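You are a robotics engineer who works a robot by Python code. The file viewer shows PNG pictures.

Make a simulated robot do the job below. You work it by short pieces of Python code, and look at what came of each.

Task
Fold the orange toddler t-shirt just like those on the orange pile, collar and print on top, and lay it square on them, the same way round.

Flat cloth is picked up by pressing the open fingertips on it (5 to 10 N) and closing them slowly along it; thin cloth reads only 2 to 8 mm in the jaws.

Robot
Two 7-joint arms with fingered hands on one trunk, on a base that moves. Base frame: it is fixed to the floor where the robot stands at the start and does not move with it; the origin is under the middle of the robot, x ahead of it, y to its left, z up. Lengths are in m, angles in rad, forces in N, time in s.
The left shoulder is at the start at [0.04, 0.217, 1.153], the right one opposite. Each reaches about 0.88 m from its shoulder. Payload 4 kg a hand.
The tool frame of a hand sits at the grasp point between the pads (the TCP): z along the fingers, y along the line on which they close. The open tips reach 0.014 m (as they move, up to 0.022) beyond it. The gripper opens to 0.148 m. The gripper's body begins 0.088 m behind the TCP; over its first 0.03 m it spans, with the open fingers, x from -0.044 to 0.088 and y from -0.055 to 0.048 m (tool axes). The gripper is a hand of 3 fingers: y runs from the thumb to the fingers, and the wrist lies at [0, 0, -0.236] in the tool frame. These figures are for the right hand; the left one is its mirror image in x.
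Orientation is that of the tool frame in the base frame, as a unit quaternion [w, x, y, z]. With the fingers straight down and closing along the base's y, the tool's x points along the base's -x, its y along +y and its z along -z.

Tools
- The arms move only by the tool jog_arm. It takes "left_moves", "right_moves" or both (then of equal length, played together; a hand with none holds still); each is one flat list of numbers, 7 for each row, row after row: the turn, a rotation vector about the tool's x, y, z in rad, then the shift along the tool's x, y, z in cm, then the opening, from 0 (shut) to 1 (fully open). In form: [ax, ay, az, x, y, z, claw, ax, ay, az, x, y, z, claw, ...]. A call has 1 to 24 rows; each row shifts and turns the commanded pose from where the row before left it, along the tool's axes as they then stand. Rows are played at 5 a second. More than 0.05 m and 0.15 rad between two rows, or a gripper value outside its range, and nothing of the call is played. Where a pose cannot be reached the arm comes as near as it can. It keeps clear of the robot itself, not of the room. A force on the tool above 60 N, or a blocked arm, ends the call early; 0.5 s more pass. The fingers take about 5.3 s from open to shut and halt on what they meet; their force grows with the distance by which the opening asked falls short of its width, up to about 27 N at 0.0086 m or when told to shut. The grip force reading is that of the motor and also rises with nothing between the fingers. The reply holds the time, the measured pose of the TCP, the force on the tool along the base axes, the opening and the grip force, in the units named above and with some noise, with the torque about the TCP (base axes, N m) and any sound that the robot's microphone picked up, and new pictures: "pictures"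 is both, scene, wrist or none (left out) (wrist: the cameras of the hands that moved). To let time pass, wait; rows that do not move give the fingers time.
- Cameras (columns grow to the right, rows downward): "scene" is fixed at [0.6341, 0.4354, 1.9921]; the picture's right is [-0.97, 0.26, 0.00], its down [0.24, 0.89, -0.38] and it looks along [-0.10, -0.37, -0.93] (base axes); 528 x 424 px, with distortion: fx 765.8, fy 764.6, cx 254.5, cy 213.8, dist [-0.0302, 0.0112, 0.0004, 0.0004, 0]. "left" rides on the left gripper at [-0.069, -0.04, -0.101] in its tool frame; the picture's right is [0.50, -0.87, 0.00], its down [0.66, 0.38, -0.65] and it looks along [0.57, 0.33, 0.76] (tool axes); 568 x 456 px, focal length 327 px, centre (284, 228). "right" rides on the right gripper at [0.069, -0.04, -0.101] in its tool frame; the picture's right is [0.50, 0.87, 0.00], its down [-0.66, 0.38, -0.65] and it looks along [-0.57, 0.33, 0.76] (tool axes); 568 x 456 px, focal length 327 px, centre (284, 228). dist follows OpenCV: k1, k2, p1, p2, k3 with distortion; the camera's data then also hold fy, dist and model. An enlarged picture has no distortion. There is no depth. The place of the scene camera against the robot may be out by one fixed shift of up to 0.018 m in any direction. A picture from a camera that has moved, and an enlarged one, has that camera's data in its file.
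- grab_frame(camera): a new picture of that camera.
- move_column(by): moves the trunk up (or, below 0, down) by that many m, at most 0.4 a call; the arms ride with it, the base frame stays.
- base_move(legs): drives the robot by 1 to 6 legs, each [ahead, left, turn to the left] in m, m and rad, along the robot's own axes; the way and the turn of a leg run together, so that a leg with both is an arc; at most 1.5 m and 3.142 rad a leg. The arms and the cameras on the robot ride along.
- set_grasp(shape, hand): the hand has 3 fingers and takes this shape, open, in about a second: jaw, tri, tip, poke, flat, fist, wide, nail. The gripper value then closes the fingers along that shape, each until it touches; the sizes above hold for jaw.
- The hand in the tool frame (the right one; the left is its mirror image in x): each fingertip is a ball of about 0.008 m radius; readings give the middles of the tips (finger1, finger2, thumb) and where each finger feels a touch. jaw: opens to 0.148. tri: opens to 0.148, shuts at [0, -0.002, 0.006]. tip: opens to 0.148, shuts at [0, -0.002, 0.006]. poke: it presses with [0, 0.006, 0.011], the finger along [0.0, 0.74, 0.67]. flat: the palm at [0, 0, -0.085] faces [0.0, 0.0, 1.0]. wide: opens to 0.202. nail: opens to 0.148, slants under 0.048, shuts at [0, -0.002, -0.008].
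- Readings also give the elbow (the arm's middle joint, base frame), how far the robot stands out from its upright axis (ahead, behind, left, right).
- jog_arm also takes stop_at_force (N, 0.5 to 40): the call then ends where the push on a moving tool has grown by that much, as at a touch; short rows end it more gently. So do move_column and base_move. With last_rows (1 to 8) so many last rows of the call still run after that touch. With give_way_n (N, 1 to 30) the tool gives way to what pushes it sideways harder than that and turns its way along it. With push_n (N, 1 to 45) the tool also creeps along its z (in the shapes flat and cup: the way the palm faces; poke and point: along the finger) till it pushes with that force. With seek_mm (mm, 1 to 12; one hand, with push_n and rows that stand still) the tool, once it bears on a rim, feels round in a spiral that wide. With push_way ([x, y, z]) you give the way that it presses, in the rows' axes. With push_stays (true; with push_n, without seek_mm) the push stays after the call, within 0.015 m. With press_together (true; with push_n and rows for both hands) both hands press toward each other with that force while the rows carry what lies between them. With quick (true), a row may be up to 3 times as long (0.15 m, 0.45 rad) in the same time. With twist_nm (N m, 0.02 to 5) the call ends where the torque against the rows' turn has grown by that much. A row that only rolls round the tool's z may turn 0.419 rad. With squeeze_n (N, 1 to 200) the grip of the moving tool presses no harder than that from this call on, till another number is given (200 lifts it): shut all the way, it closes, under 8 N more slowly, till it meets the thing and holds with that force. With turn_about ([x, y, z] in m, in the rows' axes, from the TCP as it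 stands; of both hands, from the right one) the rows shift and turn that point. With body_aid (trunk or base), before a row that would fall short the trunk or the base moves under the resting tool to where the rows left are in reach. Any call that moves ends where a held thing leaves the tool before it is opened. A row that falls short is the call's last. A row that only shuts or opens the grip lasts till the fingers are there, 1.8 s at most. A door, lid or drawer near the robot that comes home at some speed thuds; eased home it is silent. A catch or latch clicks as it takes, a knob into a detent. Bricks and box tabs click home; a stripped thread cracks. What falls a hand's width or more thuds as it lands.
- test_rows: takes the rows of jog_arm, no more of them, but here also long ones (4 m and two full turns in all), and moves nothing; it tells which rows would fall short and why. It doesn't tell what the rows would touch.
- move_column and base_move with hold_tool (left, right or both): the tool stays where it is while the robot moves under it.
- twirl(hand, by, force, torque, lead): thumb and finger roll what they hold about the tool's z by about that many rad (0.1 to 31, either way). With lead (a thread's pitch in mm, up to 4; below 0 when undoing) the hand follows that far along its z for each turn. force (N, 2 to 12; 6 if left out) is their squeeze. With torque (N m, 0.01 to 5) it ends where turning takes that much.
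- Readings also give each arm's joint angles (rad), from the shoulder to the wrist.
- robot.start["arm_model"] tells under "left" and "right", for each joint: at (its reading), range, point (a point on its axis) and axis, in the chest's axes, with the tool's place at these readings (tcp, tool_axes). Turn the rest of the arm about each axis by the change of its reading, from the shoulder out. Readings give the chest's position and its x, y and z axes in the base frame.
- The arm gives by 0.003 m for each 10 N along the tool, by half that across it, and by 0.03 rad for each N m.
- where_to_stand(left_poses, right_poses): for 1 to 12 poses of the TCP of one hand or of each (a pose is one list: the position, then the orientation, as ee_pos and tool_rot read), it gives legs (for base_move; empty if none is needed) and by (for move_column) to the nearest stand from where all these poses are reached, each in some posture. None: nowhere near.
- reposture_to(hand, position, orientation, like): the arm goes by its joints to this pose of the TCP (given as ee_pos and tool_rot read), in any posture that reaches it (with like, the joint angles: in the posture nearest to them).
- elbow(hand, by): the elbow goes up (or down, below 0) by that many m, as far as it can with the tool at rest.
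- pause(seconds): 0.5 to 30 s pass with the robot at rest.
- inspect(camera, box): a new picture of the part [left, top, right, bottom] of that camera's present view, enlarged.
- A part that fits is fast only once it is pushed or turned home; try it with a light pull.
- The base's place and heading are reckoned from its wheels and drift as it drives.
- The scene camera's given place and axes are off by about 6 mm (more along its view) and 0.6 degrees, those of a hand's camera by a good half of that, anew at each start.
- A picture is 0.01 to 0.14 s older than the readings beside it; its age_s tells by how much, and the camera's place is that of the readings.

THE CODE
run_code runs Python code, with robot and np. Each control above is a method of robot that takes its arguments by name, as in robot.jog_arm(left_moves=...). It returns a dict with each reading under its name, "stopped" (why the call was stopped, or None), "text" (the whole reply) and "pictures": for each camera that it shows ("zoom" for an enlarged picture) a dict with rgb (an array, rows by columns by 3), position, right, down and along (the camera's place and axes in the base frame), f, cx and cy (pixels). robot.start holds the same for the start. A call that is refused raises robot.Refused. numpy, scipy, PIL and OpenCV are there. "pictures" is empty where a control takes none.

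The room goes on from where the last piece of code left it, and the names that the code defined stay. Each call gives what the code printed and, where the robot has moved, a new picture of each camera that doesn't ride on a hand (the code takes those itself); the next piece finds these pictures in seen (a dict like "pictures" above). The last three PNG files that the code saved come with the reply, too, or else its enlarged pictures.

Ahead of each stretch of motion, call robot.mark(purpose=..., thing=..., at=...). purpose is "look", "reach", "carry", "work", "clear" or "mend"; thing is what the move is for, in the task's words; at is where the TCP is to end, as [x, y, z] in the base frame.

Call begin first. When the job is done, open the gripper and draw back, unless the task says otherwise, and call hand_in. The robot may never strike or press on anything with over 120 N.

Request:
begin()

```text
The code runs in /workdir/runs/start0.
time: 0.0
left_ee_pos: [0.5248, 0.3349, 1.0246]
left_tool_rot: [-0.002, 0.0, 1.0, -0.002]
left_wrist_force: [0.0, 0.0, 0.0]
left_ft_torque: [0.0, 0.0, 0.0]
left_grip_width: 0.1479
left_gripper_force: 0.0
left_shape: jaw
left_fingertips: [[-0.0709, 0.0408, 0.0058], [0.0702, 0.041, 0.006], [0.0, -0.0808, 0.0054]]
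left_joint angles: [1.812, 0.885, -1.592, 1.543, -2.173, 2.159, -1.653]
left_elbow: [0.287, 0.48, 1.213]
right_ee_pos: [0.3791, -0.0552, 1.117]
right_tool_rot: [0.0, -0.001, 1.0, -0.001]
right_wrist_force: [0.0, 0.0, 0.0]
right_ft_torque: [0.0, 0.0, 0.0]
right_grip_width: 0.1479
right_gripper_force: 0.0
right_shape: jaw
right_fingertips: [[0.0711, 0.0412, 0.0068], [-0.0715, 0.0413, 0.0061], [0.0005, -0.0815, 0.006]]
right_joint angles: [1.894, 0.374, -1.279, 1.932, -1.984, 2.311, 2.381]
right_elbow: [0.37, -0.323, 1.272]
trunk travel left (down, up): [-0.323, 0.182]
robot x, y, heading: [-0.0004, -0.0041, -0.002]
stands out: [0.62, 0.28, 0.55, 0.39]
chest position: [0.0053, 0.0013, 1.1519]
chest axes: [[1.0, 0.0, -0.0046], [0.0, 1.0, -0.0011], [0.0046, 0.0011, 1.0]]
at 0 s; pictures: scene
```

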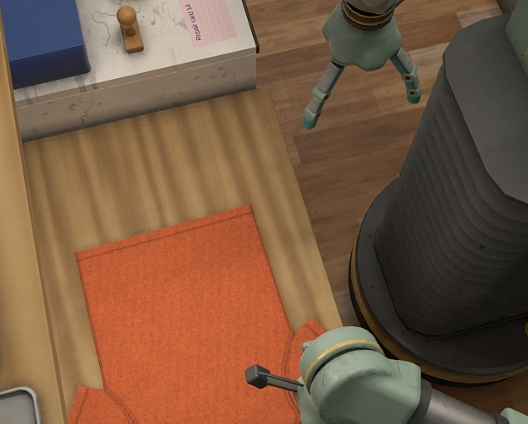

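```python
from PIL import Image
import json
print(robot.start.keys())
for k,v in robot.start.items():
    if k not in('pictures','text'): print(k,v)
def save(p,name,s=1):
    im=Image.fromarray(p['rgb'])
    if s!=1: im=im.resize((int(im.width*s),int(im.height*s)),Image.LANCZOS)
    im.save(name)
P={}
for c in ['scene','left','right']:
    r=robot.grab_frame(camera=c)
    p=list(r['pictures'].values())[0]
    P[c]=p
    print(c,{k:v for k,v in p.items() if k!='rgb'})
    save(p,f'{c}0.png',2)
```

```text
dict_keys(['stopped', 'text', 'time', 'left_ee_pos', 'left_tool_rot', 'left_wrist_force', 'left_ft_torque', 'left_grip_width', 'left_gripper_force', 'left_shape', 'left_fingertips', 'left_joint angles', 'left_elbow', 'right_ee_pos', 'right_tool_rot', 'right_wrist_force', 'right_ft_torque', 'right_grip_width', 'right_gripper_force', 'right_shape', 'right_fingertips', 'right_joint angles', 'right_elbow', 'trunk travel left (down, up)', 'robot x, y, heading', 'stands out', 'chest position', 'chest axes', 'pictures', 'arm_model'])
stopped None
time 0.0
left_ee_pos [0.5248, 0.3349, 1.0246]
left_tool_rot [-0.002, 0.0, 1.0, -0.002]
left_wrist_force [0.0, 0.0, 0.0]
left_ft_torque [0.0, 0.0, 0.0]
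left_grip_width 0.1479
left_gripper_force 0.0
left_shape jaw
left_fingertips [[-0.0709, 0.0408, 0.0058], [0.0702, 0.041, 0.006], [0.0, -0.0808, 0.0054]]
left_joint angles [1.812, 0.885, -1.592, 1.543, -2.173, 2.159, -1.653]
left_elbow [0.287, 0.48, 1.213]
right_ee_pos [0.3791, -0.0552, 1.117]
right_tool_rot [0.0, -0.001, 1.0, -0.001]
right_wrist_force [0.0, 0.0, 0.0]
right_ft_torque [0.0, 0.0, 0.0]
right_grip_width 0.1479
right_gripper_force 0.0
right_shape jaw
right_fingertips [[0.0711, 0.0412, 0.0068], [-0.0715, 0.0413, 0.0061], [0.0005, -0.0815, 0.006]]
right_joint angles [1.894, 0.374, -1.279, 1.932, -1.984, 2.311, 2.381]
right_elbow [0.37, -0.323, 1.272]
trunk travel left (down, up) [-0.323, 0.182]
robot x, y, heading [-0.0004, -0.0041, -0.002]
stands out [0.62, 0.28, 0.55, 0.39]
chest position [0.0053, 0.0013, 1.1519]
chest axes [[1.0, 0.0, -0.0046], [0.0, 1.0, -0.0011], [0.0046, 0.0011, 1.0]]
arm_model {'left': {'at': [1.81183, 0.88523, -1.59244, 1.54322, -2.17276, 2.1595, -1.65352], 'range': [[-1.15192, 2.96706], [-0.40143, 2.56563], [-2.56563, 2.56563], [0.03491, 2.51327], [-2.86234, 2.86234], [-2.86234, 2.86234], [-3.00197, 3.00197]], 'point': [[0.0347, 0.1451, 0.0011], [0.0347, 0.2153, 0.0012], [0.102, 0.3001, 0.0182], [0.2818, 0.4789, 0.0627], [0.3683, 0.4483, 0.0824], [0.5142, 0.3328, 0.1146], [0.5145, 0.3327, 0.0596]], 'axis': [[0.0, -1.0, -0.0011], [-0.2431, -0.0011, 0.97], [-0.6142, -0.7739, -0.1548], [0.2267, 0.0148, -0.9739], [-0.7726, 0.6116, -0.1705], [-0.0742, 0.8632, 0.4994], [-0.0052, 0.0005, 1.0]], 'slides': [False, False, False, False, False, False, False], 'tcp': [0.5154, 0.3326, -0.1211], 'tool_axes': [[-1.0, -0.0002, -0.0052], [-0.0002, 1.0, -0.0005], [0.0052, -0.0005, -1.0]]}, 'right': {'at': [1.89316, 0.3735, -1.2788, 1.93138, -1.98392, 2.31116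, 2.38115], 'range': [[-1.15192, 2.96706], [-0.40143, 2.56563], [-2.56563, 2.56563], [0.03491, 2.51327], [-2.86234, 2.86234], [-2.86234, 2.86234], [-3.00197, 3.00197]], 'point': [[0.0347, -0.1477, 0.0008], [0.0347, -0.2178, 0.0007], [0.1314, -0.2579, 0.0335], [0.364, -0.3244, 0.1214], [0.3835, -0.2397, 0.1566], [0.3669, -0.0578, 0.2049], [0.3673, -0.0578, 0.1499]], 'axis': [[0.0, -1.0, -0.0011], [0.3211, 0.0011, -0.947], [0.8817, -0.3652, 0.2986], [-0.407, -0.269, 0.8729], [-0.0879, 0.9628, 0.2557], [-0.6236, 0.5967, -0.5051], [0.0086, 0.0008, -1.0]], 'slides': [False, False, False, False, False, False, False], 'tcp': [0.3689, -0.0576, -0.0308], 'tool_axes': [[-1.0, -0.0009, -0.0086], [-0.0009, 1.0, 0.0008], [0.0086, 0.0008, -1.0]]}}
scene {'position': array([0.6341, 0.4354, 1.9921]), 'right': array([-0.9665,  0.2565,  0.    ]), 'down': array([ 0.2374,  0.8947, -0.3783]), 'along': array([-0.097 , -0.3657, -0.9257]), 'f': 765.8, 'cx': 254.5, 'cy': 213.8, 'fy': 764.6, 'dist': array([-0.0302,  0.0112,  0.0004,  0.0004,  0.    ]), 'model': 'radial', 'age_s': 0.099}
left {'position': array([0.5937, 0.2955, 1.1248]), 'right': array([-0.4999, -0.8661,  0.0047]), 'down': array([-0.6521,  0.3799,  0.6561]), 'along': array([-0.57  ,  0.325 , -0.7546]), 'f': 326.6, 'cx': 284.0, 'cy': 228.0, 'age_s': 0.088}
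right {'position': array([ 0.311 , -0.0946,  1.2187]), 'right': array([-5.006e-01,  8.657e-01, -2.000e-04]), 'down': array([0.6561, 0.3796, 0.6522]), 'along': array([ 0.5647,  0.3263, -0.758 ]), 'f': 326.6, 'cx': 284.0, 'cy': 228.0, 'age_s': 0.086}
at 0 s; pictures: scene0.png, left0.png, right0.png
```

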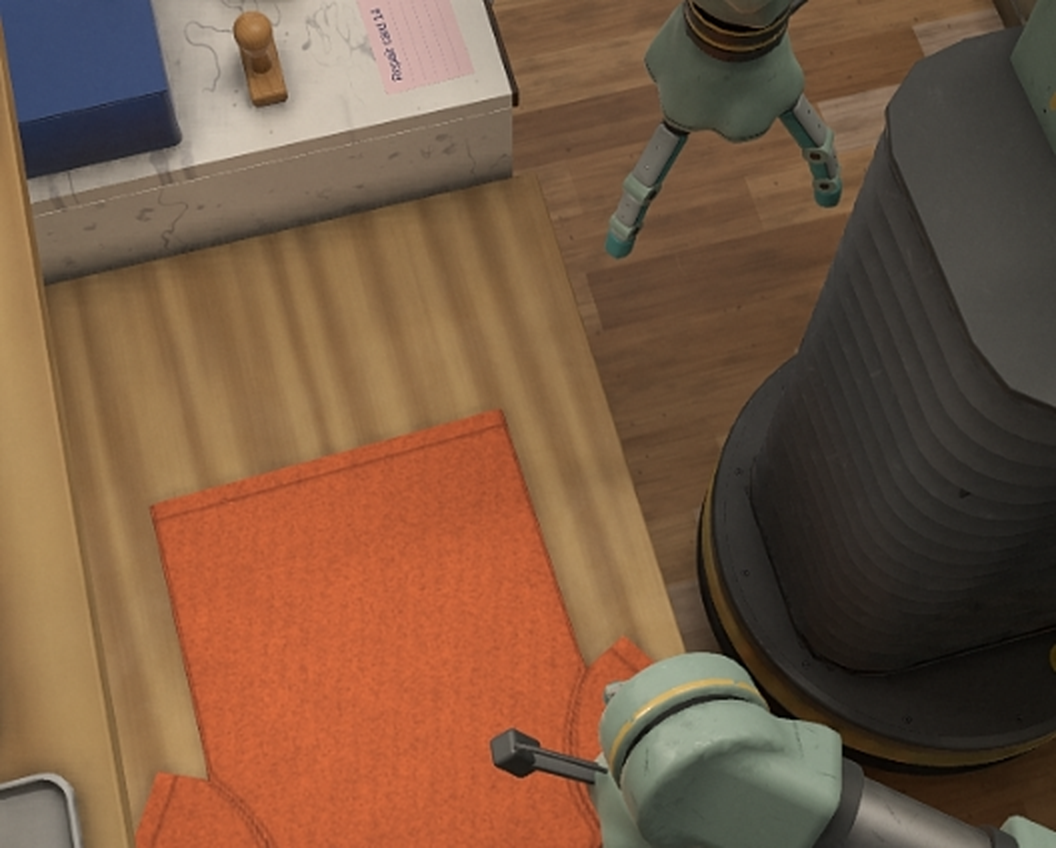

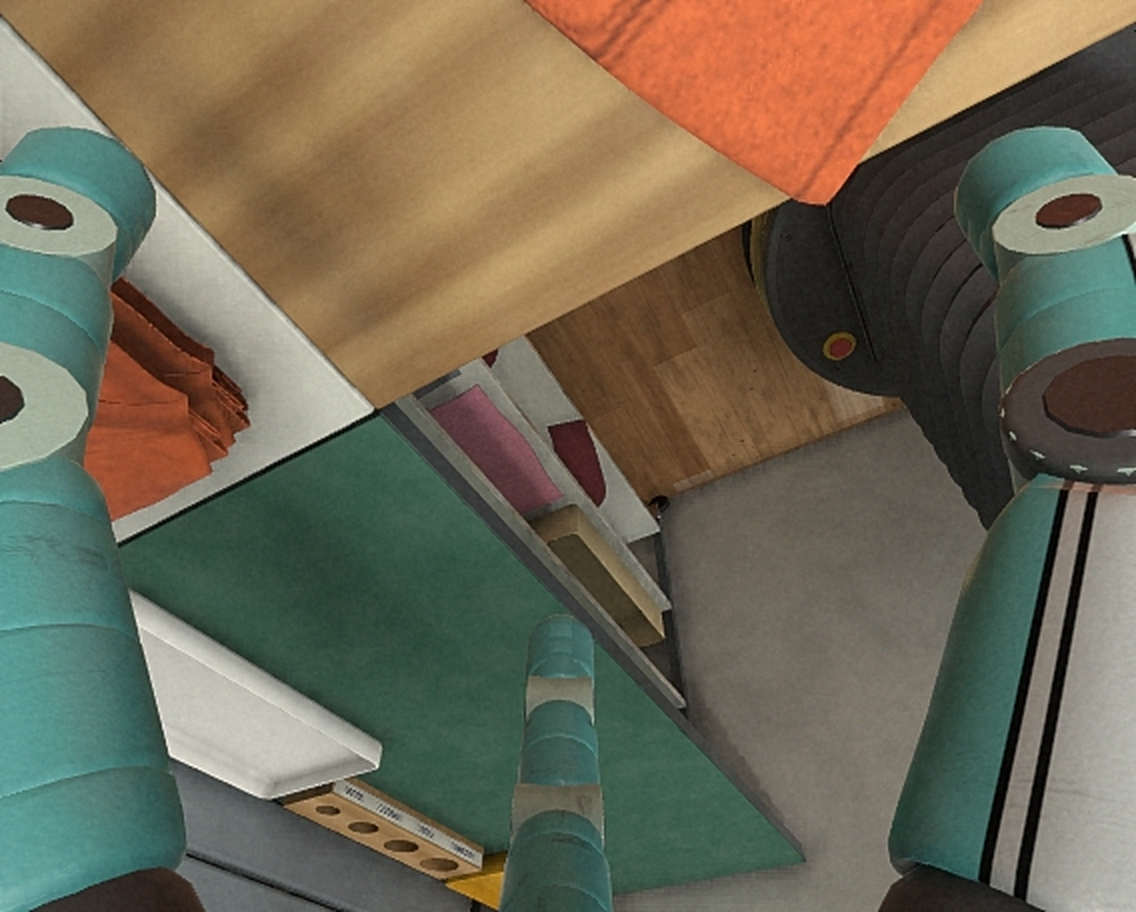

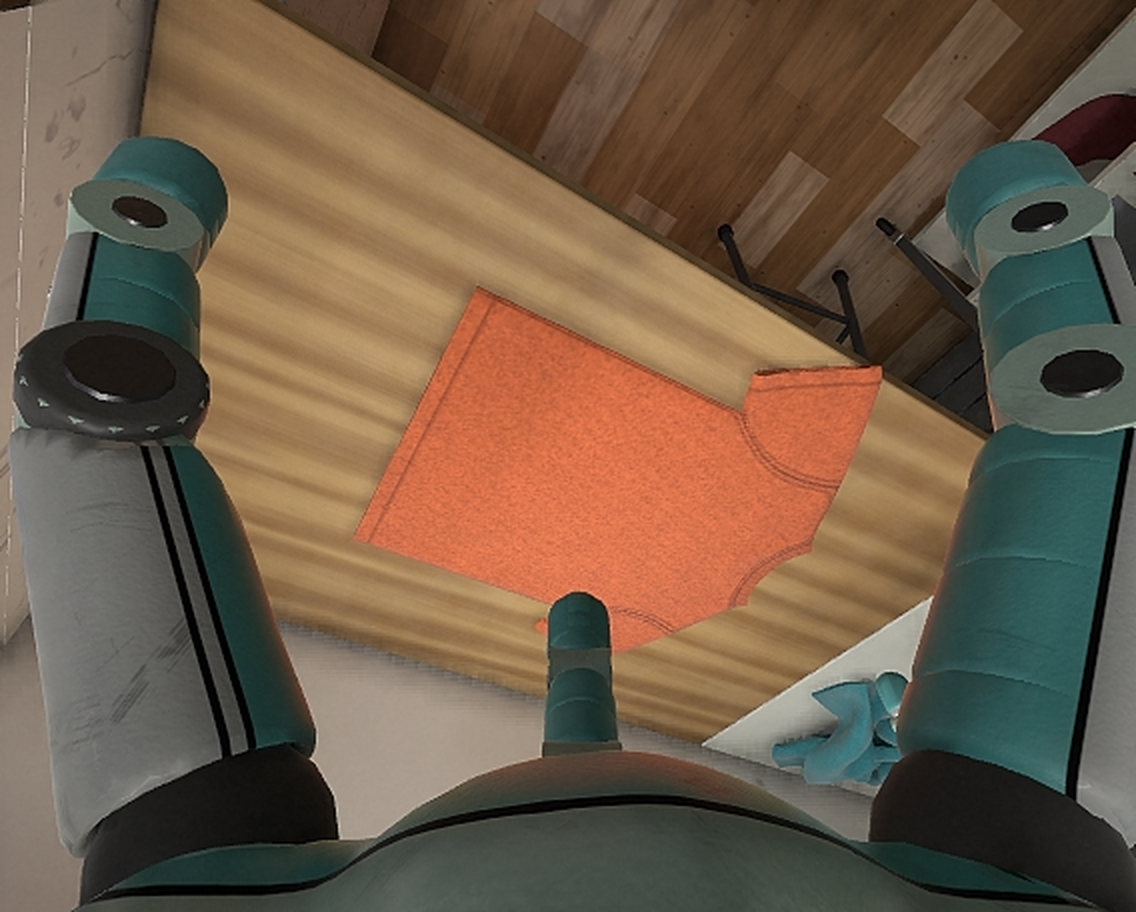

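```python
import cv2
from scipy.spatial.transform import Rotation as Rot
def ray(p,u,v):
    fx=p['f']; fy=p.get('fy',fx)
    if 'dist' in p and p['dist'] is not None:
        K=np.array([[fx,0,p['cx']],[0,fy,p['cy']],[0,0,1]])
        x,y=cv2.undistortPoints(np.array([[[u,v]]],float),K,np.array(p['dist'],float))[0,0]
    else:
        x=(u-p['cx'])/fx; y=(v-p['cy'])/fy
    d=np.array(p['right'])*x+np.array(p['down'])*y+np.array(p['along'])
    return np.array(p['position']),d/np.linalg.norm(d)
def onz(p,u,v,z):
    o,d=ray(p,u,v); return o+d*(z-o[2])/d[2]
def proj(p,X):
    X=np.atleast_2d(X)-np.array(p['position'])
    x=X@p['right']; y=X@p['down']; z=X@p['along']
    x=x/z;y=y/z
    if 'dist' in p:
        k1,k2,p1,p2,k3=p['dist']; r2=x*x+y*y
        f=1+k1*r2+k2*r2**2+k3*r2**3
        x,y=x*f+2*p1*x*y+p2*(r2+2*x*x), y*f+p1*(r2+2*y*y)+2*p2*x*y
    return np.stack([p['cx']+p['f']*x,p['cy']+p.get('fy',p['f'])*y],-1), z
def tri(*obs):
    A=np.zeros((3,3));b=np.zeros(3);R=[]
    for p,u,v in obs:
        o,d=ray(p,u,v);M=np.eye(3)-np.outer(d,d);A+=M;b+=M@o;R.append((o,M))
    X=np.linalg.solve(A,b)
    return X,[float(np.linalg.norm(M@(X-o))) for o,M in R]
np.set_printoptions(precision=4,suppress=True)
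print(tri((P['scene'],501/2,410/2),(P['right'],477/2,287/2)))
print(tri((P['scene'],152/2,507/2),(P['right'],355/2,540/2)))
print(tri((P['scene'],585/2,668/2),(P['right'],744/2,413/2)))
print(tri((P['scene'],624/2,636/2),(P['right'],753/2,372/2)))
print(tri((P['left'],822/2,204/2),(P['right'],882/2,367/2)))
r=robot.inspect(camera='left',box=[0,100,160,290]); Z=r['pictures']['zoom']; print(Z['rgb'].shape); save(Z,'z1.png')
r=robot.inspect(camera='right',box=[160,120,460,350]); Z2=r['pictures']['zoom']; save(Z2,'z2.png')
```

```text
(array([ 0.5134, -0.0474,  0.8144]), [0.0004969479800681943, 0.0004969479800680416])
(array([ 0.8104, -0.0389,  0.8054]), [0.001574629459789263, 0.001574629459789202])
(array([0.5067, 0.1795, 0.8097]), [0.0021006552423613674, 0.002100655242361416])
(array([0.4717, 0.1615, 0.8098]), [0.004339573311552682, 0.004339573311552725])
(array([0.4275, 0.2452, 0.8009]), [0.0011653661214030074, 0.0011653661214030197])
(456, 568, 3)
at 0 s; pictures: z1.png, z2.png
```

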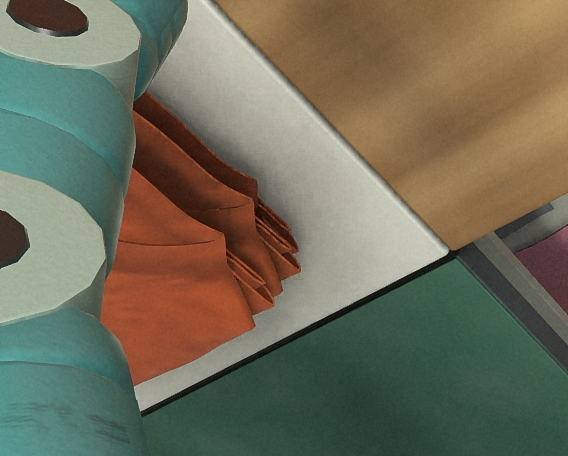

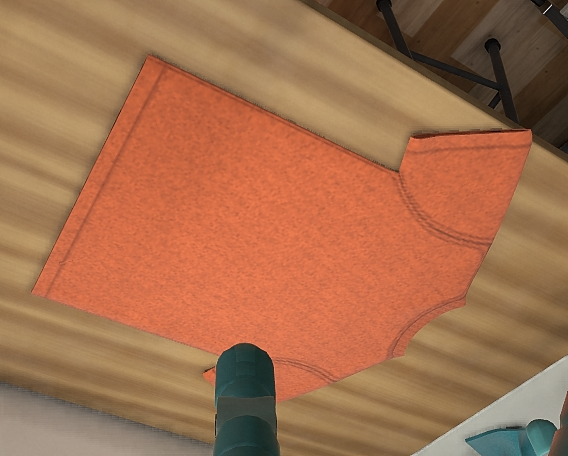

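```python
def topview(p,z,xr=(0.3,1.1),yr=(-0.35,1.0),res=0.00125,grid=0.1):
    # image up = +x, image left = +y
    xs=np.arange(xr[1],xr[0],-res); ys=np.arange(yr[1],yr[0],-res)
    Y,X=np.meshgrid(ys,xs)
    pts=np.stack([X.ravel(),Y.ravel(),np.full(X.size,z)],1)
    uv,d=proj(p,pts)
    uv[d<=0.01]=-10
    m=uv.reshape(X.shape+(2,)).astype(np.float32)
    im=cv2.remap(p['rgb'],m[...,0],m[...,1],cv2.INTER_CUBIC)
    im=np.ascontiguousarray(im)
    if grid:
        ov=im.copy()
        for x in np.arange(np.ceil(xr[0]/grid)*grid,xr[1],grid):
            r=int(round((xr[1]-x)/res)); cv2.line(ov,(0,r),(im.shape[1],r),(255,255,255),1); cv2.putText(im,f'{x:.2f}',(2,r-2),0,0.4,(255,255,0),1); cv2.putText(ov,f'{x:.2f}',(2,r-2),0,0.4,(255,255,0),1)
        for y in np.arange(np.ceil(yr[0]/grid)*grid,yr[1],grid):
            c=int(round((yr[1]-y)/res)); cv2.line(ov,(c,0),(c,im.shape[0]),(255,255,255),1); cv2.putText(im,f'{y:.2f}',(c+2,12),0,0.4,(255,255,0),1); cv2.putText(ov,f'{y:.2f}',(c+2,12),0,0.4,(255,255,0),1)
        im=cv2.addWeighted(im,0.7,ov,0.3,0)
    return im
for c in P:
    Image.fromarray(topview(P[c],0.806)).save(f't_{c}.png')
```

```text
at 0 s; pictures: t_scene.png, t_left.png, t_right.png
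```

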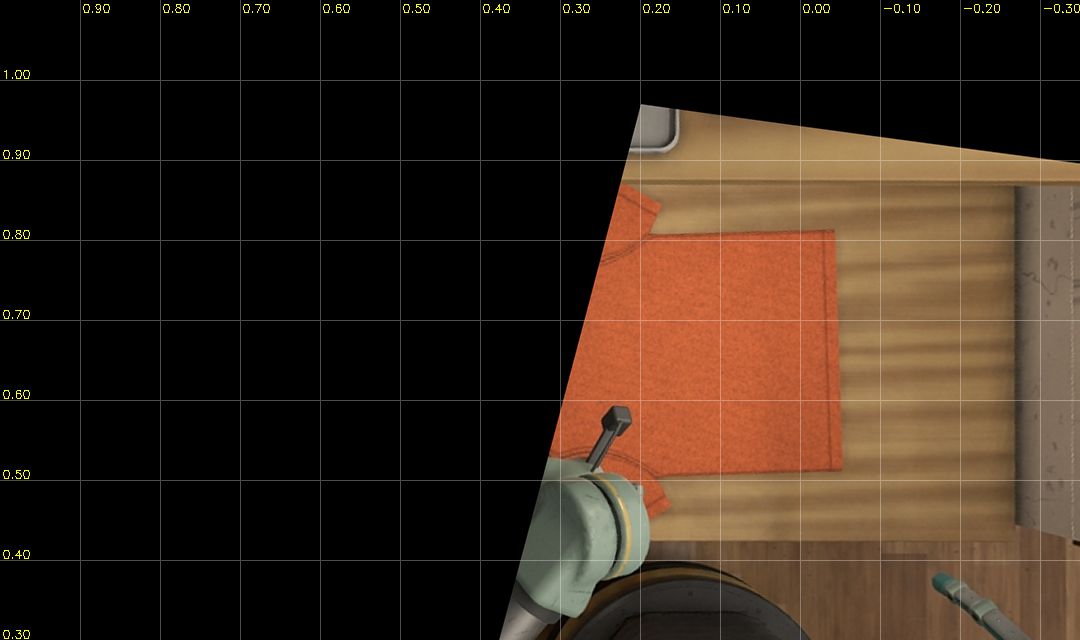

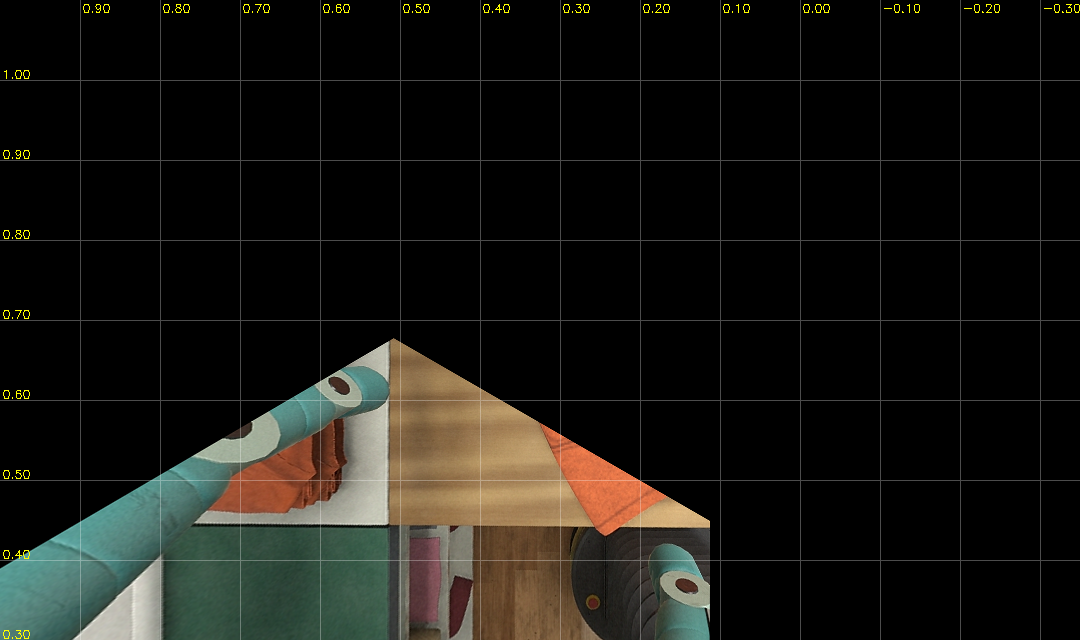

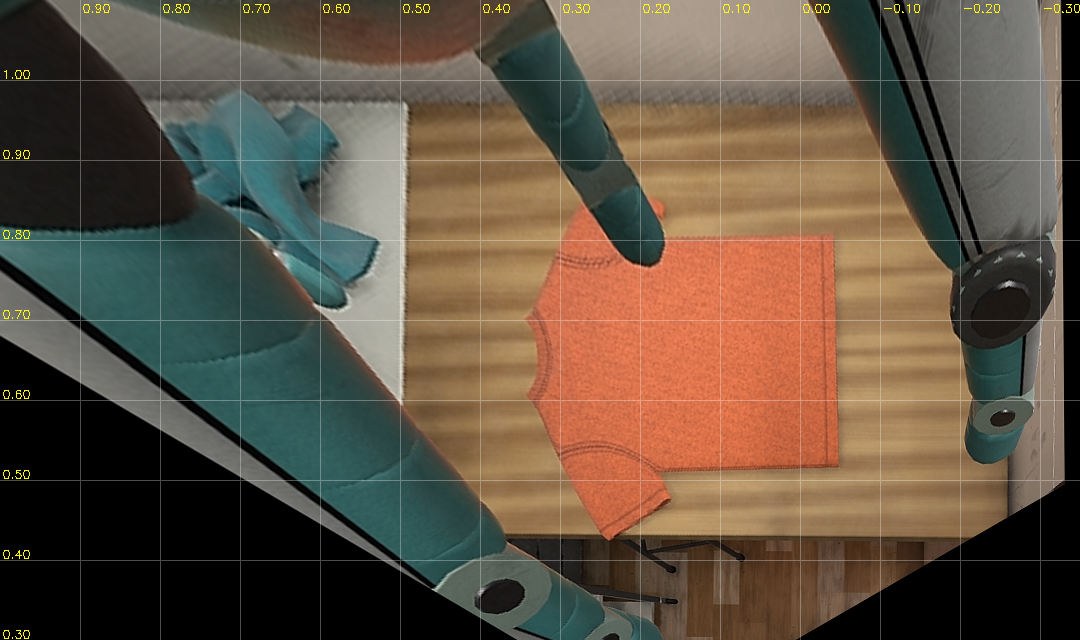

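```python
from scipy.spatial.transform import Slerp
S={'r':robot.start}
def q2R(q): return Rot.from_quat([q[1],q[2],q[3],q[0]])
def R2q(R): q=R.as_quat(); return [float(q[3]),float(q[0]),float(q[1]),float(q[2])]
R0=Rot.from_matrix(np.diag([-1.,1,-1]))
def ori(yaw=0,pitch=0,roll=0):
    # yaw about base z, then pitch (fingers toward +x), roll (fingers toward +y); degrees
    return Rot.from_euler('x',roll,degrees=True)*Rot.from_euler('y',-pitch,degrees=True)*Rot.from_euler('z',yaw,degrees=True)*R0
CL={'left':1.0,'right':1.0}
def cur(h): return np.array(S['r'][h+'_ee_pos']),q2R(S['r'][h+'_tool_rot'])
def rows_from(p,R,poses):
    out=[]
    for (p2,R2,c) in poses:
        dr=(R.inv()*R2).as_rotvec(); dp=R.inv().apply(np.array(p2)-p)*100
        out+= [*map(float,dr),*map(float,dp),float(np.clip(c,0,1))]
        p,R=np.array(p2),R2
    return out
def seg(a,b,n,ease=True):
    (p1,R1,c1),(p2,R2,c2)=a,b
    sl=Slerp([0,1],Rot.concatenate([R1,R2])); out=[]
    for i in range(1,n+1):
        t=i/n
        if ease: t=0.5*t+0.5*(3*t*t-2*t**3)
        out.append((np.array(p1)*(1-t)+np.array(p2)*t,sl(t),c1*(1-t)+c2*t))
    return out
def here(h): return (*cur(h),CL[h])
def show(r,hands=('left','right')):
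    print('t',r['time'],'stopped:',r['stopped'])
    for h in hands:
        R=q2R(r[h+'_tool_rot'])
        print(' ',h,np.array(r[h+'_ee_pos']),'z',R.apply([0,0,1]).round(2),'y',R.apply([0,1,0]).round(2),'F',r[h+'_wrist_force'],'w',r[h+'_grip_width'],'g',r[h+'_gripper_force'],'elb',r[h+'_elbow'])
def play(left=None,right=None,test=False,**kw):
    a={}
    if left is not None: a['left_moves']=rows_from(*cur('left'),left)
    if right is not None: a['right_moves']=rows_from(*cur('right'),right)
    if test:
        r=robot.test_rows(**a); print(r['text']); return r
    r=robot.jog_arm(**a,**kw); S['r']=r
    if left is not None: CL['left']=left[-1][2]
    if right is not None: CL['right']=right[-1][2]
    show(r); return r
def grab(c):
    r=robot.grab_frame(camera=c); return list(r['pictures'].values())[0]
def zoom(c,box):
    return robot.inspect(camera=c,box=[int(b) for b in box])['pictures']['zoom']
pr=seg(here('right'),([0.50,-0.055,1.10],ori(0,48),1.0),9)
play(right=pr,test=True)
pl=seg(here('left'),([0.53,0.54,1.08],ori(-65,0),1.0),12)
play(left=pl,test=True)
```

```text
every row is in reach
right fingertips at the last pose, as now bent (base frame): [[0.456, -0.015, 1.044], [0.551, -0.015, 1.15], [0.503, -0.138, 1.097]]
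left hand would fall short: row 10, 11, 12 (row 10: joint 3, 7 at its end (1 is at the shoulder); short by 0.019 m and 0.105 rad; another posture of the arm reaches the last pose; with body_aid the robot looks for a place from which the rows are in reach)
left fingertips at the last pose, as now bent (base frame): [[0.596, 0.492, 1.076], [0.536, 0.621, 1.076], [0.454, 0.504, 1.076]]
at 0 s; pictures: scene
```

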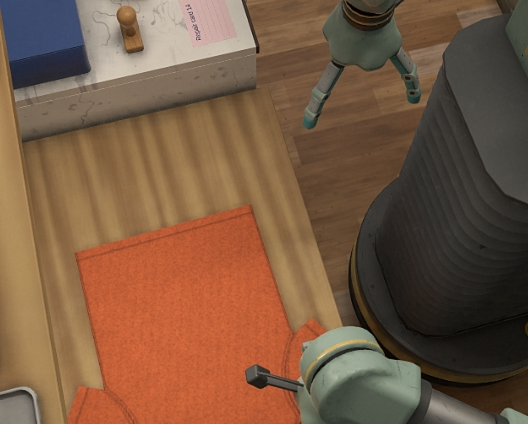

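```python
robot.mark(purpose="look",thing="shelf over the table",at=[0.50,-0.055,1.10])
r=play(right=pr,pictures='wrist')
P['r1']=grab('right'); save(P['r1'],'r1.png',2)
```

```text
t 3.1 stopped: None
  left [0.5245 0.3348 1.0243] z [-0.01 -0.   -1.  ] y [-0.  1. -0.] F [0.1, 0.3, -0.3] w 0.1479 g 0.1 elb [0.287, 0.48, 1.213]
  right [ 0.4986 -0.0567  1.1011] z [ 0.74  0.   -0.67] y [0. 1. 0.] F [0.9, 0.5, -1.9] w 0.1479 g 0.0 elb [0.364, -0.333, 1.278]
at 3 s; pictures: scene, r1.png
```

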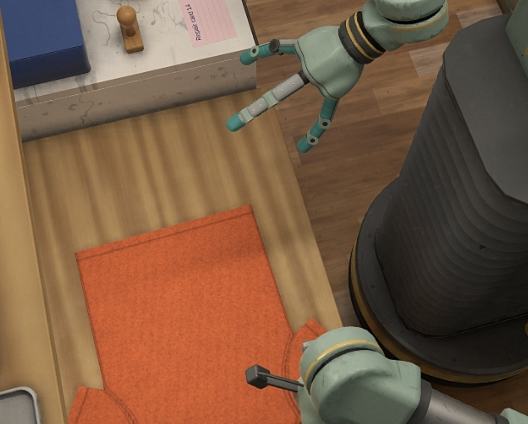

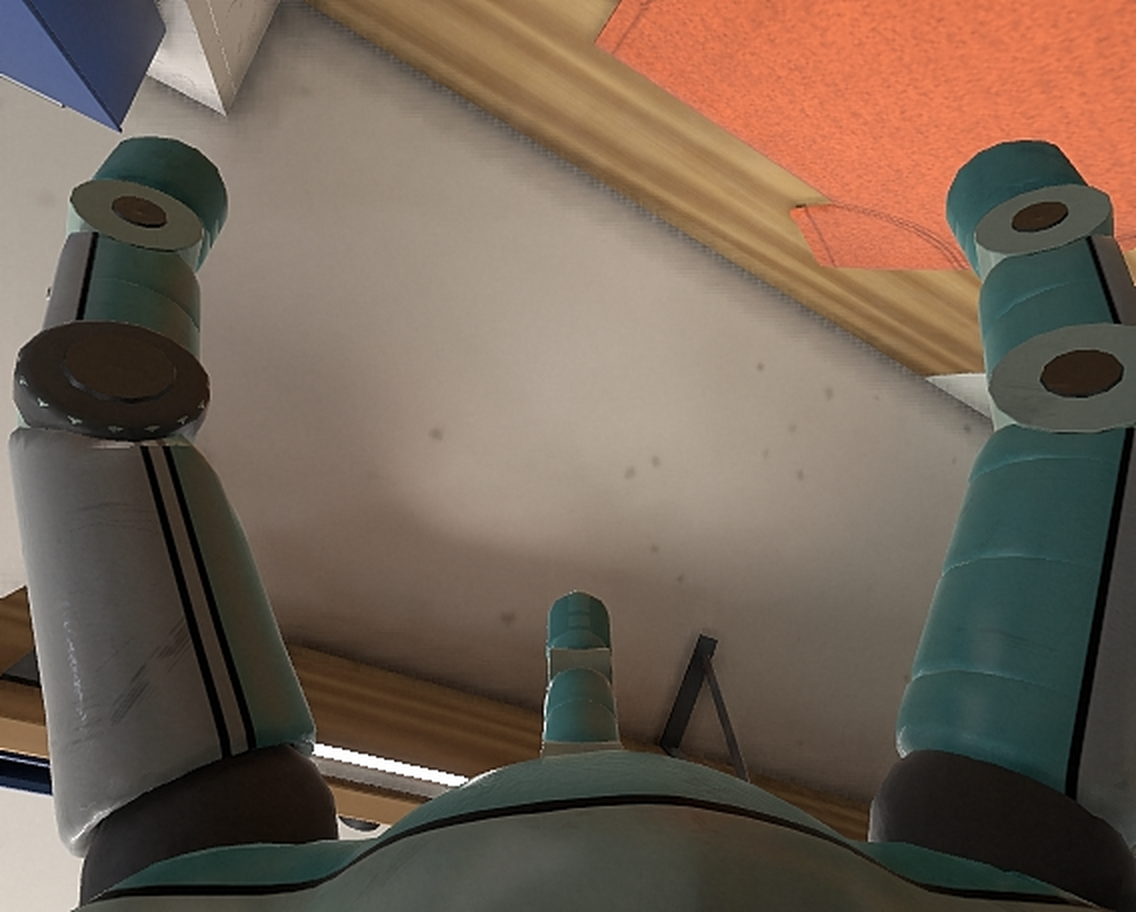

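```python
p=P['r1']
def onx(p,u,v,x):
    o,d=ray(p,u,v); return o+d*(x-o[0])/d[0]
a=ray(P['scene'],45/2,280/2); b=ray(P['scene'],135/2,830/2); n=np.cross(a[1],b[1])
for u,v in [(10,718),(40,725),(345,800)]:
    o,d=ray(p,u/2,v/2); t=(a[0]-o)@n/(d@n); print('front',o+t*d)
for u,v in [(300,640),(540,712),(860,800),(708,635),(668,750)]: print('wall',onx(p,u/2,v/2,0.98))
for u,v in [(310,5),(925,377)]: print('tableback',onz(p,u/2,v/2,0.805))
for u,v in [(320,748),(460,780)]: print('lamp',onx(p,u/2,v/2,0.80))
for u,v in [(597,42),(790,210),(818,265),(832,203)]: print('shirt',onz(p,u/2,v/2,0.806))
AM=robot.start['arm_model']
def fk(h,q,chest=None,full=False):
    m=AM[h]; T=np.eye(4); pts=[]
    for i in range(7):
        ax=np.array(m['axis'][i]); ax=ax/np.linalg.norm(ax); pt=np.array(m['point'][i])
        pts.append((T[:3,:3]@pt+T[:3,3],T[:3,:3]@ax))
        Ri=Rot.from_rotvec(ax*(q[i]-m['at'][i])).as_matrix(); Ti=np.eye(4); Ti[:3,:3]=Ri; Ti[:3,3]=pt-Ri@pt; T=T@Ti
    pos=T[:3,:3]@np.array(m['tcp'])+T[:3,3]; R=T[:3,:3]@np.array(m['tool_axes']).T
    c=np.array(S['r']['chest position']) if chest is None else np.array(chest); A=np.array(S['r']['chest axes']).T
    if full: return A@pos+c,A@R,[(A@a+c,A@b) for a,b in pts]
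    return A@pos+c,A@R
for h in ['left','right']:
    print(fk(h,S['r'][h+'_joint angles']),S['r'][h+'_ee_pos'],S['r'][h+'_joint angles'])
print(S['r']['text'])
```

```text
front [ 0.7661 -0.181   1.3116]
front [ 0.7661 -0.1678  1.3119]
front [ 0.7658 -0.0103  1.3171]
wall [ 0.98   -0.0531  1.3034]
wall [0.98  0.184 1.307]
wall [0.98   0.6189 1.3046]
wall [0.98   0.3358 1.1813]
wall [0.98   0.3388 1.309 ]
tableback [ 0.9777 -0.2458  0.805 ]
tableback [0.9797 0.4973 0.805 ]
lamp [ 0.8    -0.0297  1.3073]
lamp [0.8    0.0639 1.3069]
shirt [ 0.8125 -0.0387  0.806 ]
shirt [0.8509 0.1717 0.806 ]
shirt [0.8986 0.2485 0.806 ]
shirt [0.813  0.1837 0.806 ]
(array([0.52  , 0.3333, 1.0283]), array([[-1.    , -0.0001,  0.0006],
       [-0.0001,  1.    , -0.0032],
       [-0.0006, -0.0032, -1.    ]])) [0.5245, 0.3348, 1.0243] [1.812, 0.885, -1.592, 1.543, -2.171, 2.159, -1.653]
(array([ 0.4934, -0.0583,  1.1034]), array([[-0.6659,  0.0017,  0.7461],
       [ 0.0036,  1.    ,  0.001 ],
       [-0.7461,  0.0034, -0.6659]])) [0.4986, -0.0567, 1.1011] [1.939, 0.407, -1.569, 2.264, -2.745, 2.101, 2.683]
time: 3.1
left_ee_pos: [0.5245, 0.3348, 1.0243]
left_tool_rot: [-0.003, 0.0, 1.0, -0.002]
left_wrist_force: [0.1, 0.3, -0.3]
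left_ft_torque: [-0.04, 0.01, 0.01]
left_grip_width: 0.1479
left_gripper_force: 0.1
left_shape: jaw
left_fingertips: [[-0.0709, 0.0408, 0.0058], [0.0702, 0.041, 0.006], [0.0, -0.0808, 0.0054]]
left_joint angles: [1.812, 0.885, -1.592, 1.543, -2.171, 2.159, -1.653]
left_elbow: [0.287, 0.48, 1.213]
right_ee_pos: [0.4986, -0.0567, 1.1011]
right_tool_rot: [0.408, 0.001, 0.913, 0.001]
right_wrist_force: [0.9, 0.5, -1.9]
right_ft_torque: [-0.08, -0.11, -0.08]
right_grip_width: 0.1479
right_gripper_force: 0.0
right_shape: jaw
right_fingertips: [[0.0711, 0.0412, 0.0068], [-0.0715, 0.0413, 0.0061], [0.0005, -0.0815, 0.006]]
right_joint angles: [1.939, 0.407, -1.569, 2.264, -2.745, 2.101, 2.683]
right_elbow: [0.364, -0.333, 1.278]
right joints allow a turn about the tool's z of: [0.349, -6.283]
trunk travel left (down, up): [-0.323, 0.182]
robot x, y, heading: [-0.0004, -0.0041, -0.002]
stands out: [0.62, 0.28, 0.55, 0.39]
chest position: [0.0052, 0.0013, 1.1519]
chest axes: [[1.0, 0.0, -0.0045], [0.0, 1.0, -0.0011], [0.0045, 0.0011, 1.0]]
at 3 s; pictures: none, as the robot has not moved
```

```python
CAM={'left':dict(pos=[-0.069,-0.04,-0.101]),'right':dict(pos=[0.069,-0.04,-0.101])}
for h in CAM:
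    R=q2R(robot.start[h+'_tool_rot']).inv(); p=P[h]
    CAM[h].update(right=R.apply(p['right']),down=R.apply(p['down']),along=R.apply(p['along']))
def vcam(h,pos,R):
    c=CAM[h]; return dict(position=np.array(pos)+R.apply(c['pos']),right=R.apply(c['right']),down=R.apply(c['down']),along=R.apply(c['along']),f=326.6,cx=284,cy=228)
pile=np.array([[x,y,0.83] for x in(0.45,0.70) for y in(0.55,0.82)])
for pos,o in [([0.58,0.52,1.08],(-40,0,0)),([0.58,0.52,1.06],(-35,8,0)),([0.60,0.56,1.06],(-30,8,0)),([0.58,0.54,1.06],(-30,12,8)),([0.56,0.50,1.06],(-30,15,12))]:
    R=ori(*o); print(pos,o,proj(vcam('left',pos,R),pile)[0].round().tolist())
    play(left=seg(here('left'),(pos,R,1.0),8),test=True)
```

```text
[0.58, 0.52, 1.08] (-40, 0, 0) [[384.0, 125.0], [296.0, 275.0], [154.0, 38.0], [136.0, 236.0]]
left hand would fall short: row 8 (row 8: joint 7 at its end (1 is at the shoulder); short by 0.016 m and 0.052 rad; another posture of the arm reaches the last pose; with body_aid the robot looks for a place from which the rows are in reach)
left fingertips at the last pose, as now bent (base frame): [[0.66, 0.505, 1.077], [0.551, 0.596, 1.077], [0.526, 0.456, 1.076]]
[0.58, 0.52, 1.06] (-35, 8, 0) [[408.0, 161.0], [296.0, 301.0], [187.0, 44.0], [140.0, 236.0]]
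every row is in reach
left fingertips at the last pose, as now bent (base frame): [[0.661, 0.512, 1.068], [0.545, 0.593, 1.052], [0.533, 0.452, 1.05]]
[0.6, 0.56, 1.06] (-30, 8, 0) [[440.0, 151.0], [302.0, 292.0], [223.0, 2.0], [143.0, 213.0]]
every row is in reach
left fingertips at the last pose, as now bent (base frame): [[0.681, 0.559, 1.068], [0.559, 0.63, 1.051], [0.559, 0.488, 1.051]]
[0.58, 0.54, 1.06] (-30, 12, 8) [[449.0, 144.0], [307.0, 274.0], [227.0, -16.0], [160.0, 188.0]]
every row is in reach
left fingertips at the last pose, as now bent (base frame): [[0.66, 0.537, 1.074], [0.54, 0.611, 1.058], [0.54, 0.471, 1.038]]
[0.56, 0.5, 1.06] (-30, 15, 12) [[425.0, 157.0], [299.0, 271.0], [214.0, 7.0], [164.0, 187.0]]
every row is in reach
left fingertips at the last pose, as now bent (base frame): [[0.64, 0.496, 1.078], [0.521, 0.572, 1.061], [0.521, 0.433, 1.031]]
at 3 s; pictures: scene
```

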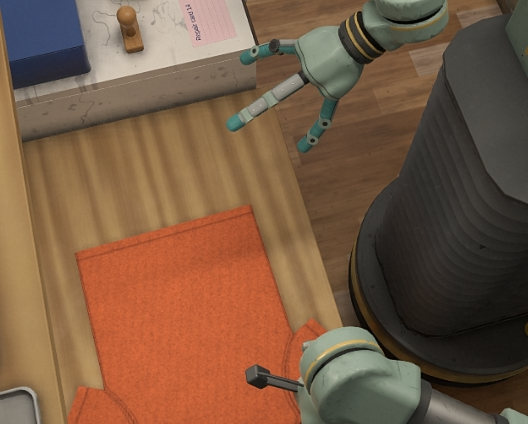

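```python
robot.mark(purpose="look",thing="orange pile",at=[0.58,0.53,1.06])
r=play(left=seg(here('left'),([0.58,0.53,1.06],ori(-35,8,0),1.0),8))
P['l1']=grab('left'); save(P['l1'],'l1.png',2)
Image.fromarray(topview(P['l1'],0.83,xr=(0.38,0.85),yr=(0.45,0.95),res=0.0005,grid=0.05)).save('t_l1.png')
P['s1']=grab('scene')
```

```text
t 6.0 stopped: None
  left [0.579  0.5288 1.0617] z [ 0.14  0.   -0.99] y [0.57 0.82 0.08] F [-0.3, -0.1, 0.4] w 0.1479 g 0.1 elb [0.271, 0.488, 1.238]
  right [ 0.4984 -0.0567  1.1012] z [ 0.74  0.   -0.67] y [0. 1. 0.] F [0.9, 0.4, -1.8] w 0.1479 g 0.0 elb [0.364, -0.334, 1.278]
at 6 s; pictures: scene, l1.png, t_l1.png
```

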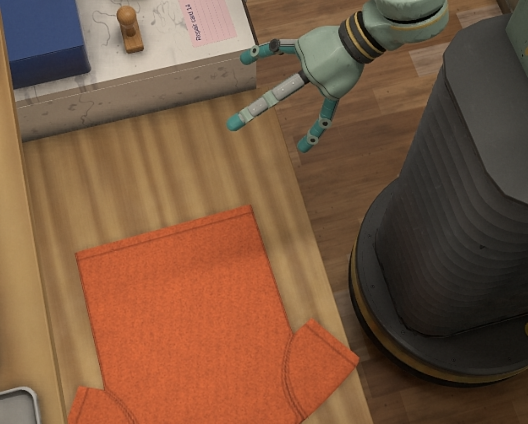

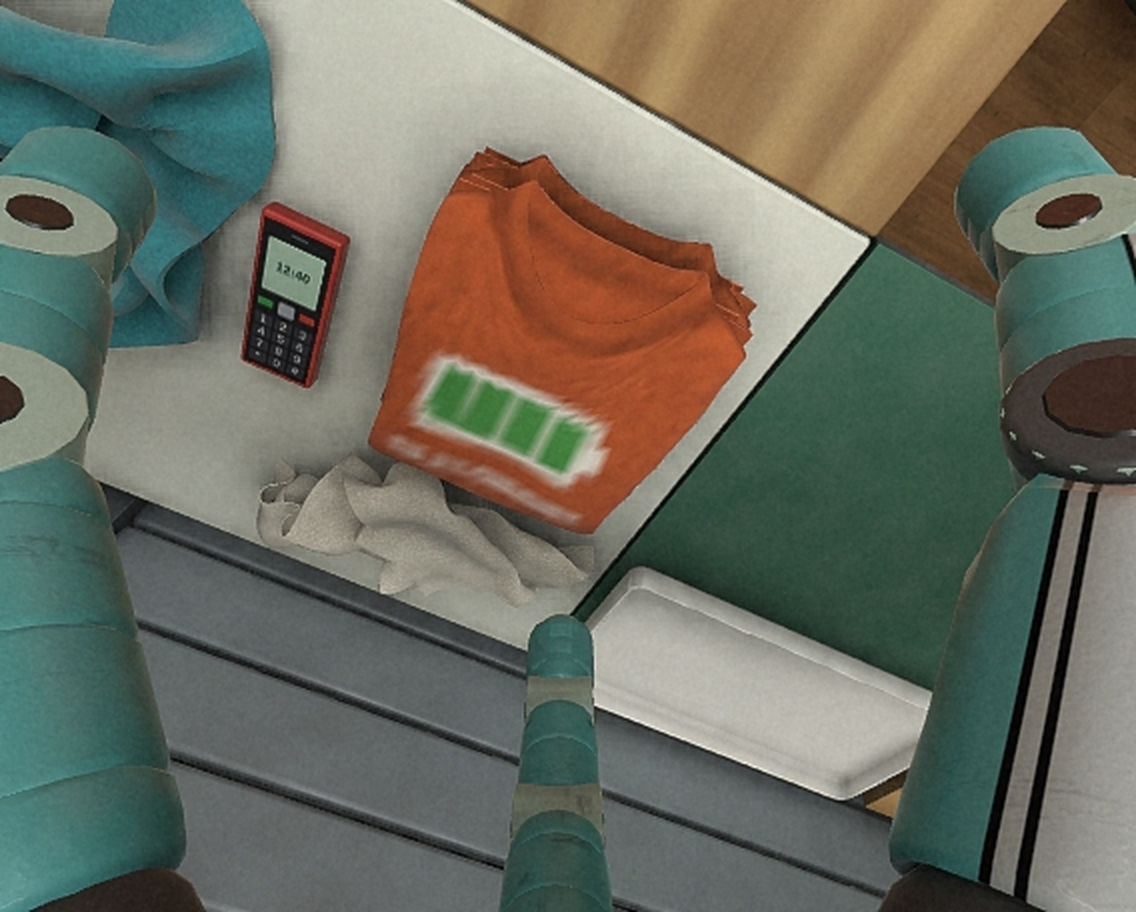

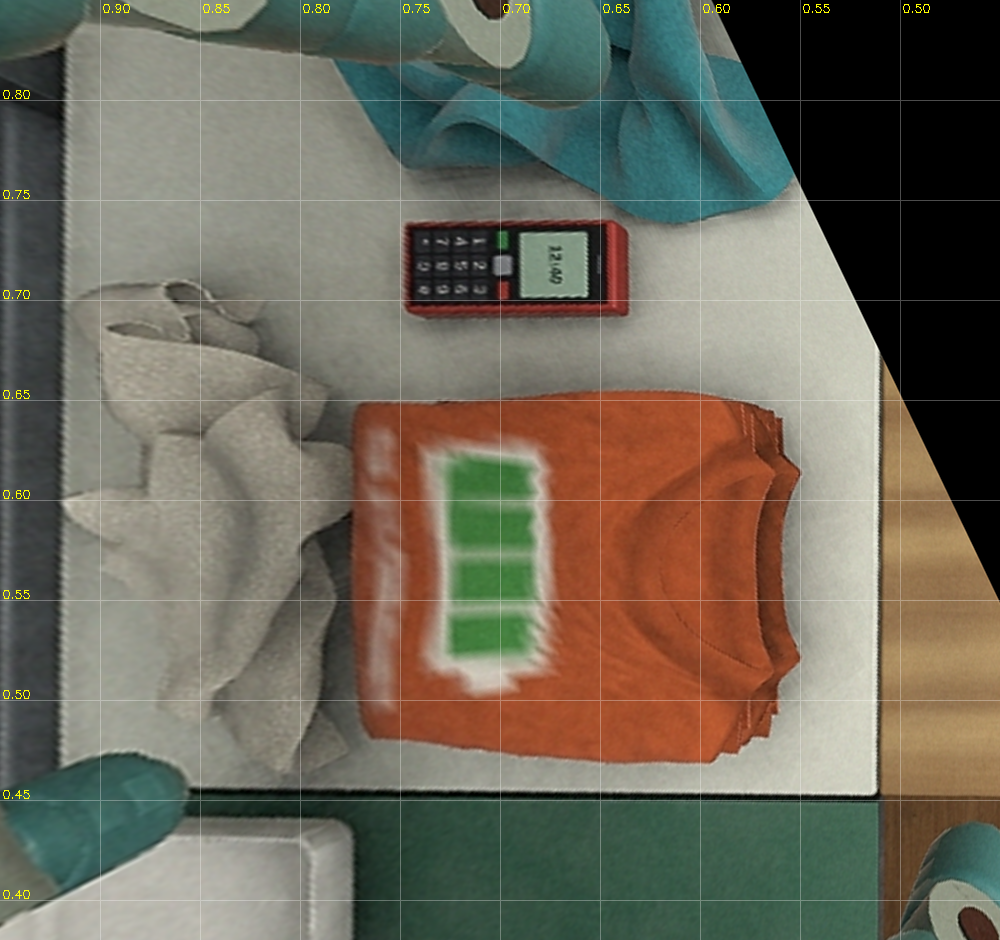

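```python
Za=zoom('left',[215,60,305,132]); save(Za,'za.png',2)
Zb=zoom('left',[305,105,395,195]); save(Zb,'zb.png',2)
Zc=zoom('left',[165,60,425,280]); save(Zc,'zc.png',2)
print(tri((P['left'],375/2,410/2),(P['l1'],873/2,238/2)))
```

```text
(array([0.4443, 0.5142, 0.8085]), [0.0009618232694418416, 0.0009618232694418331])
at 6 s; pictures: za.png, zb.png, zc.png
```

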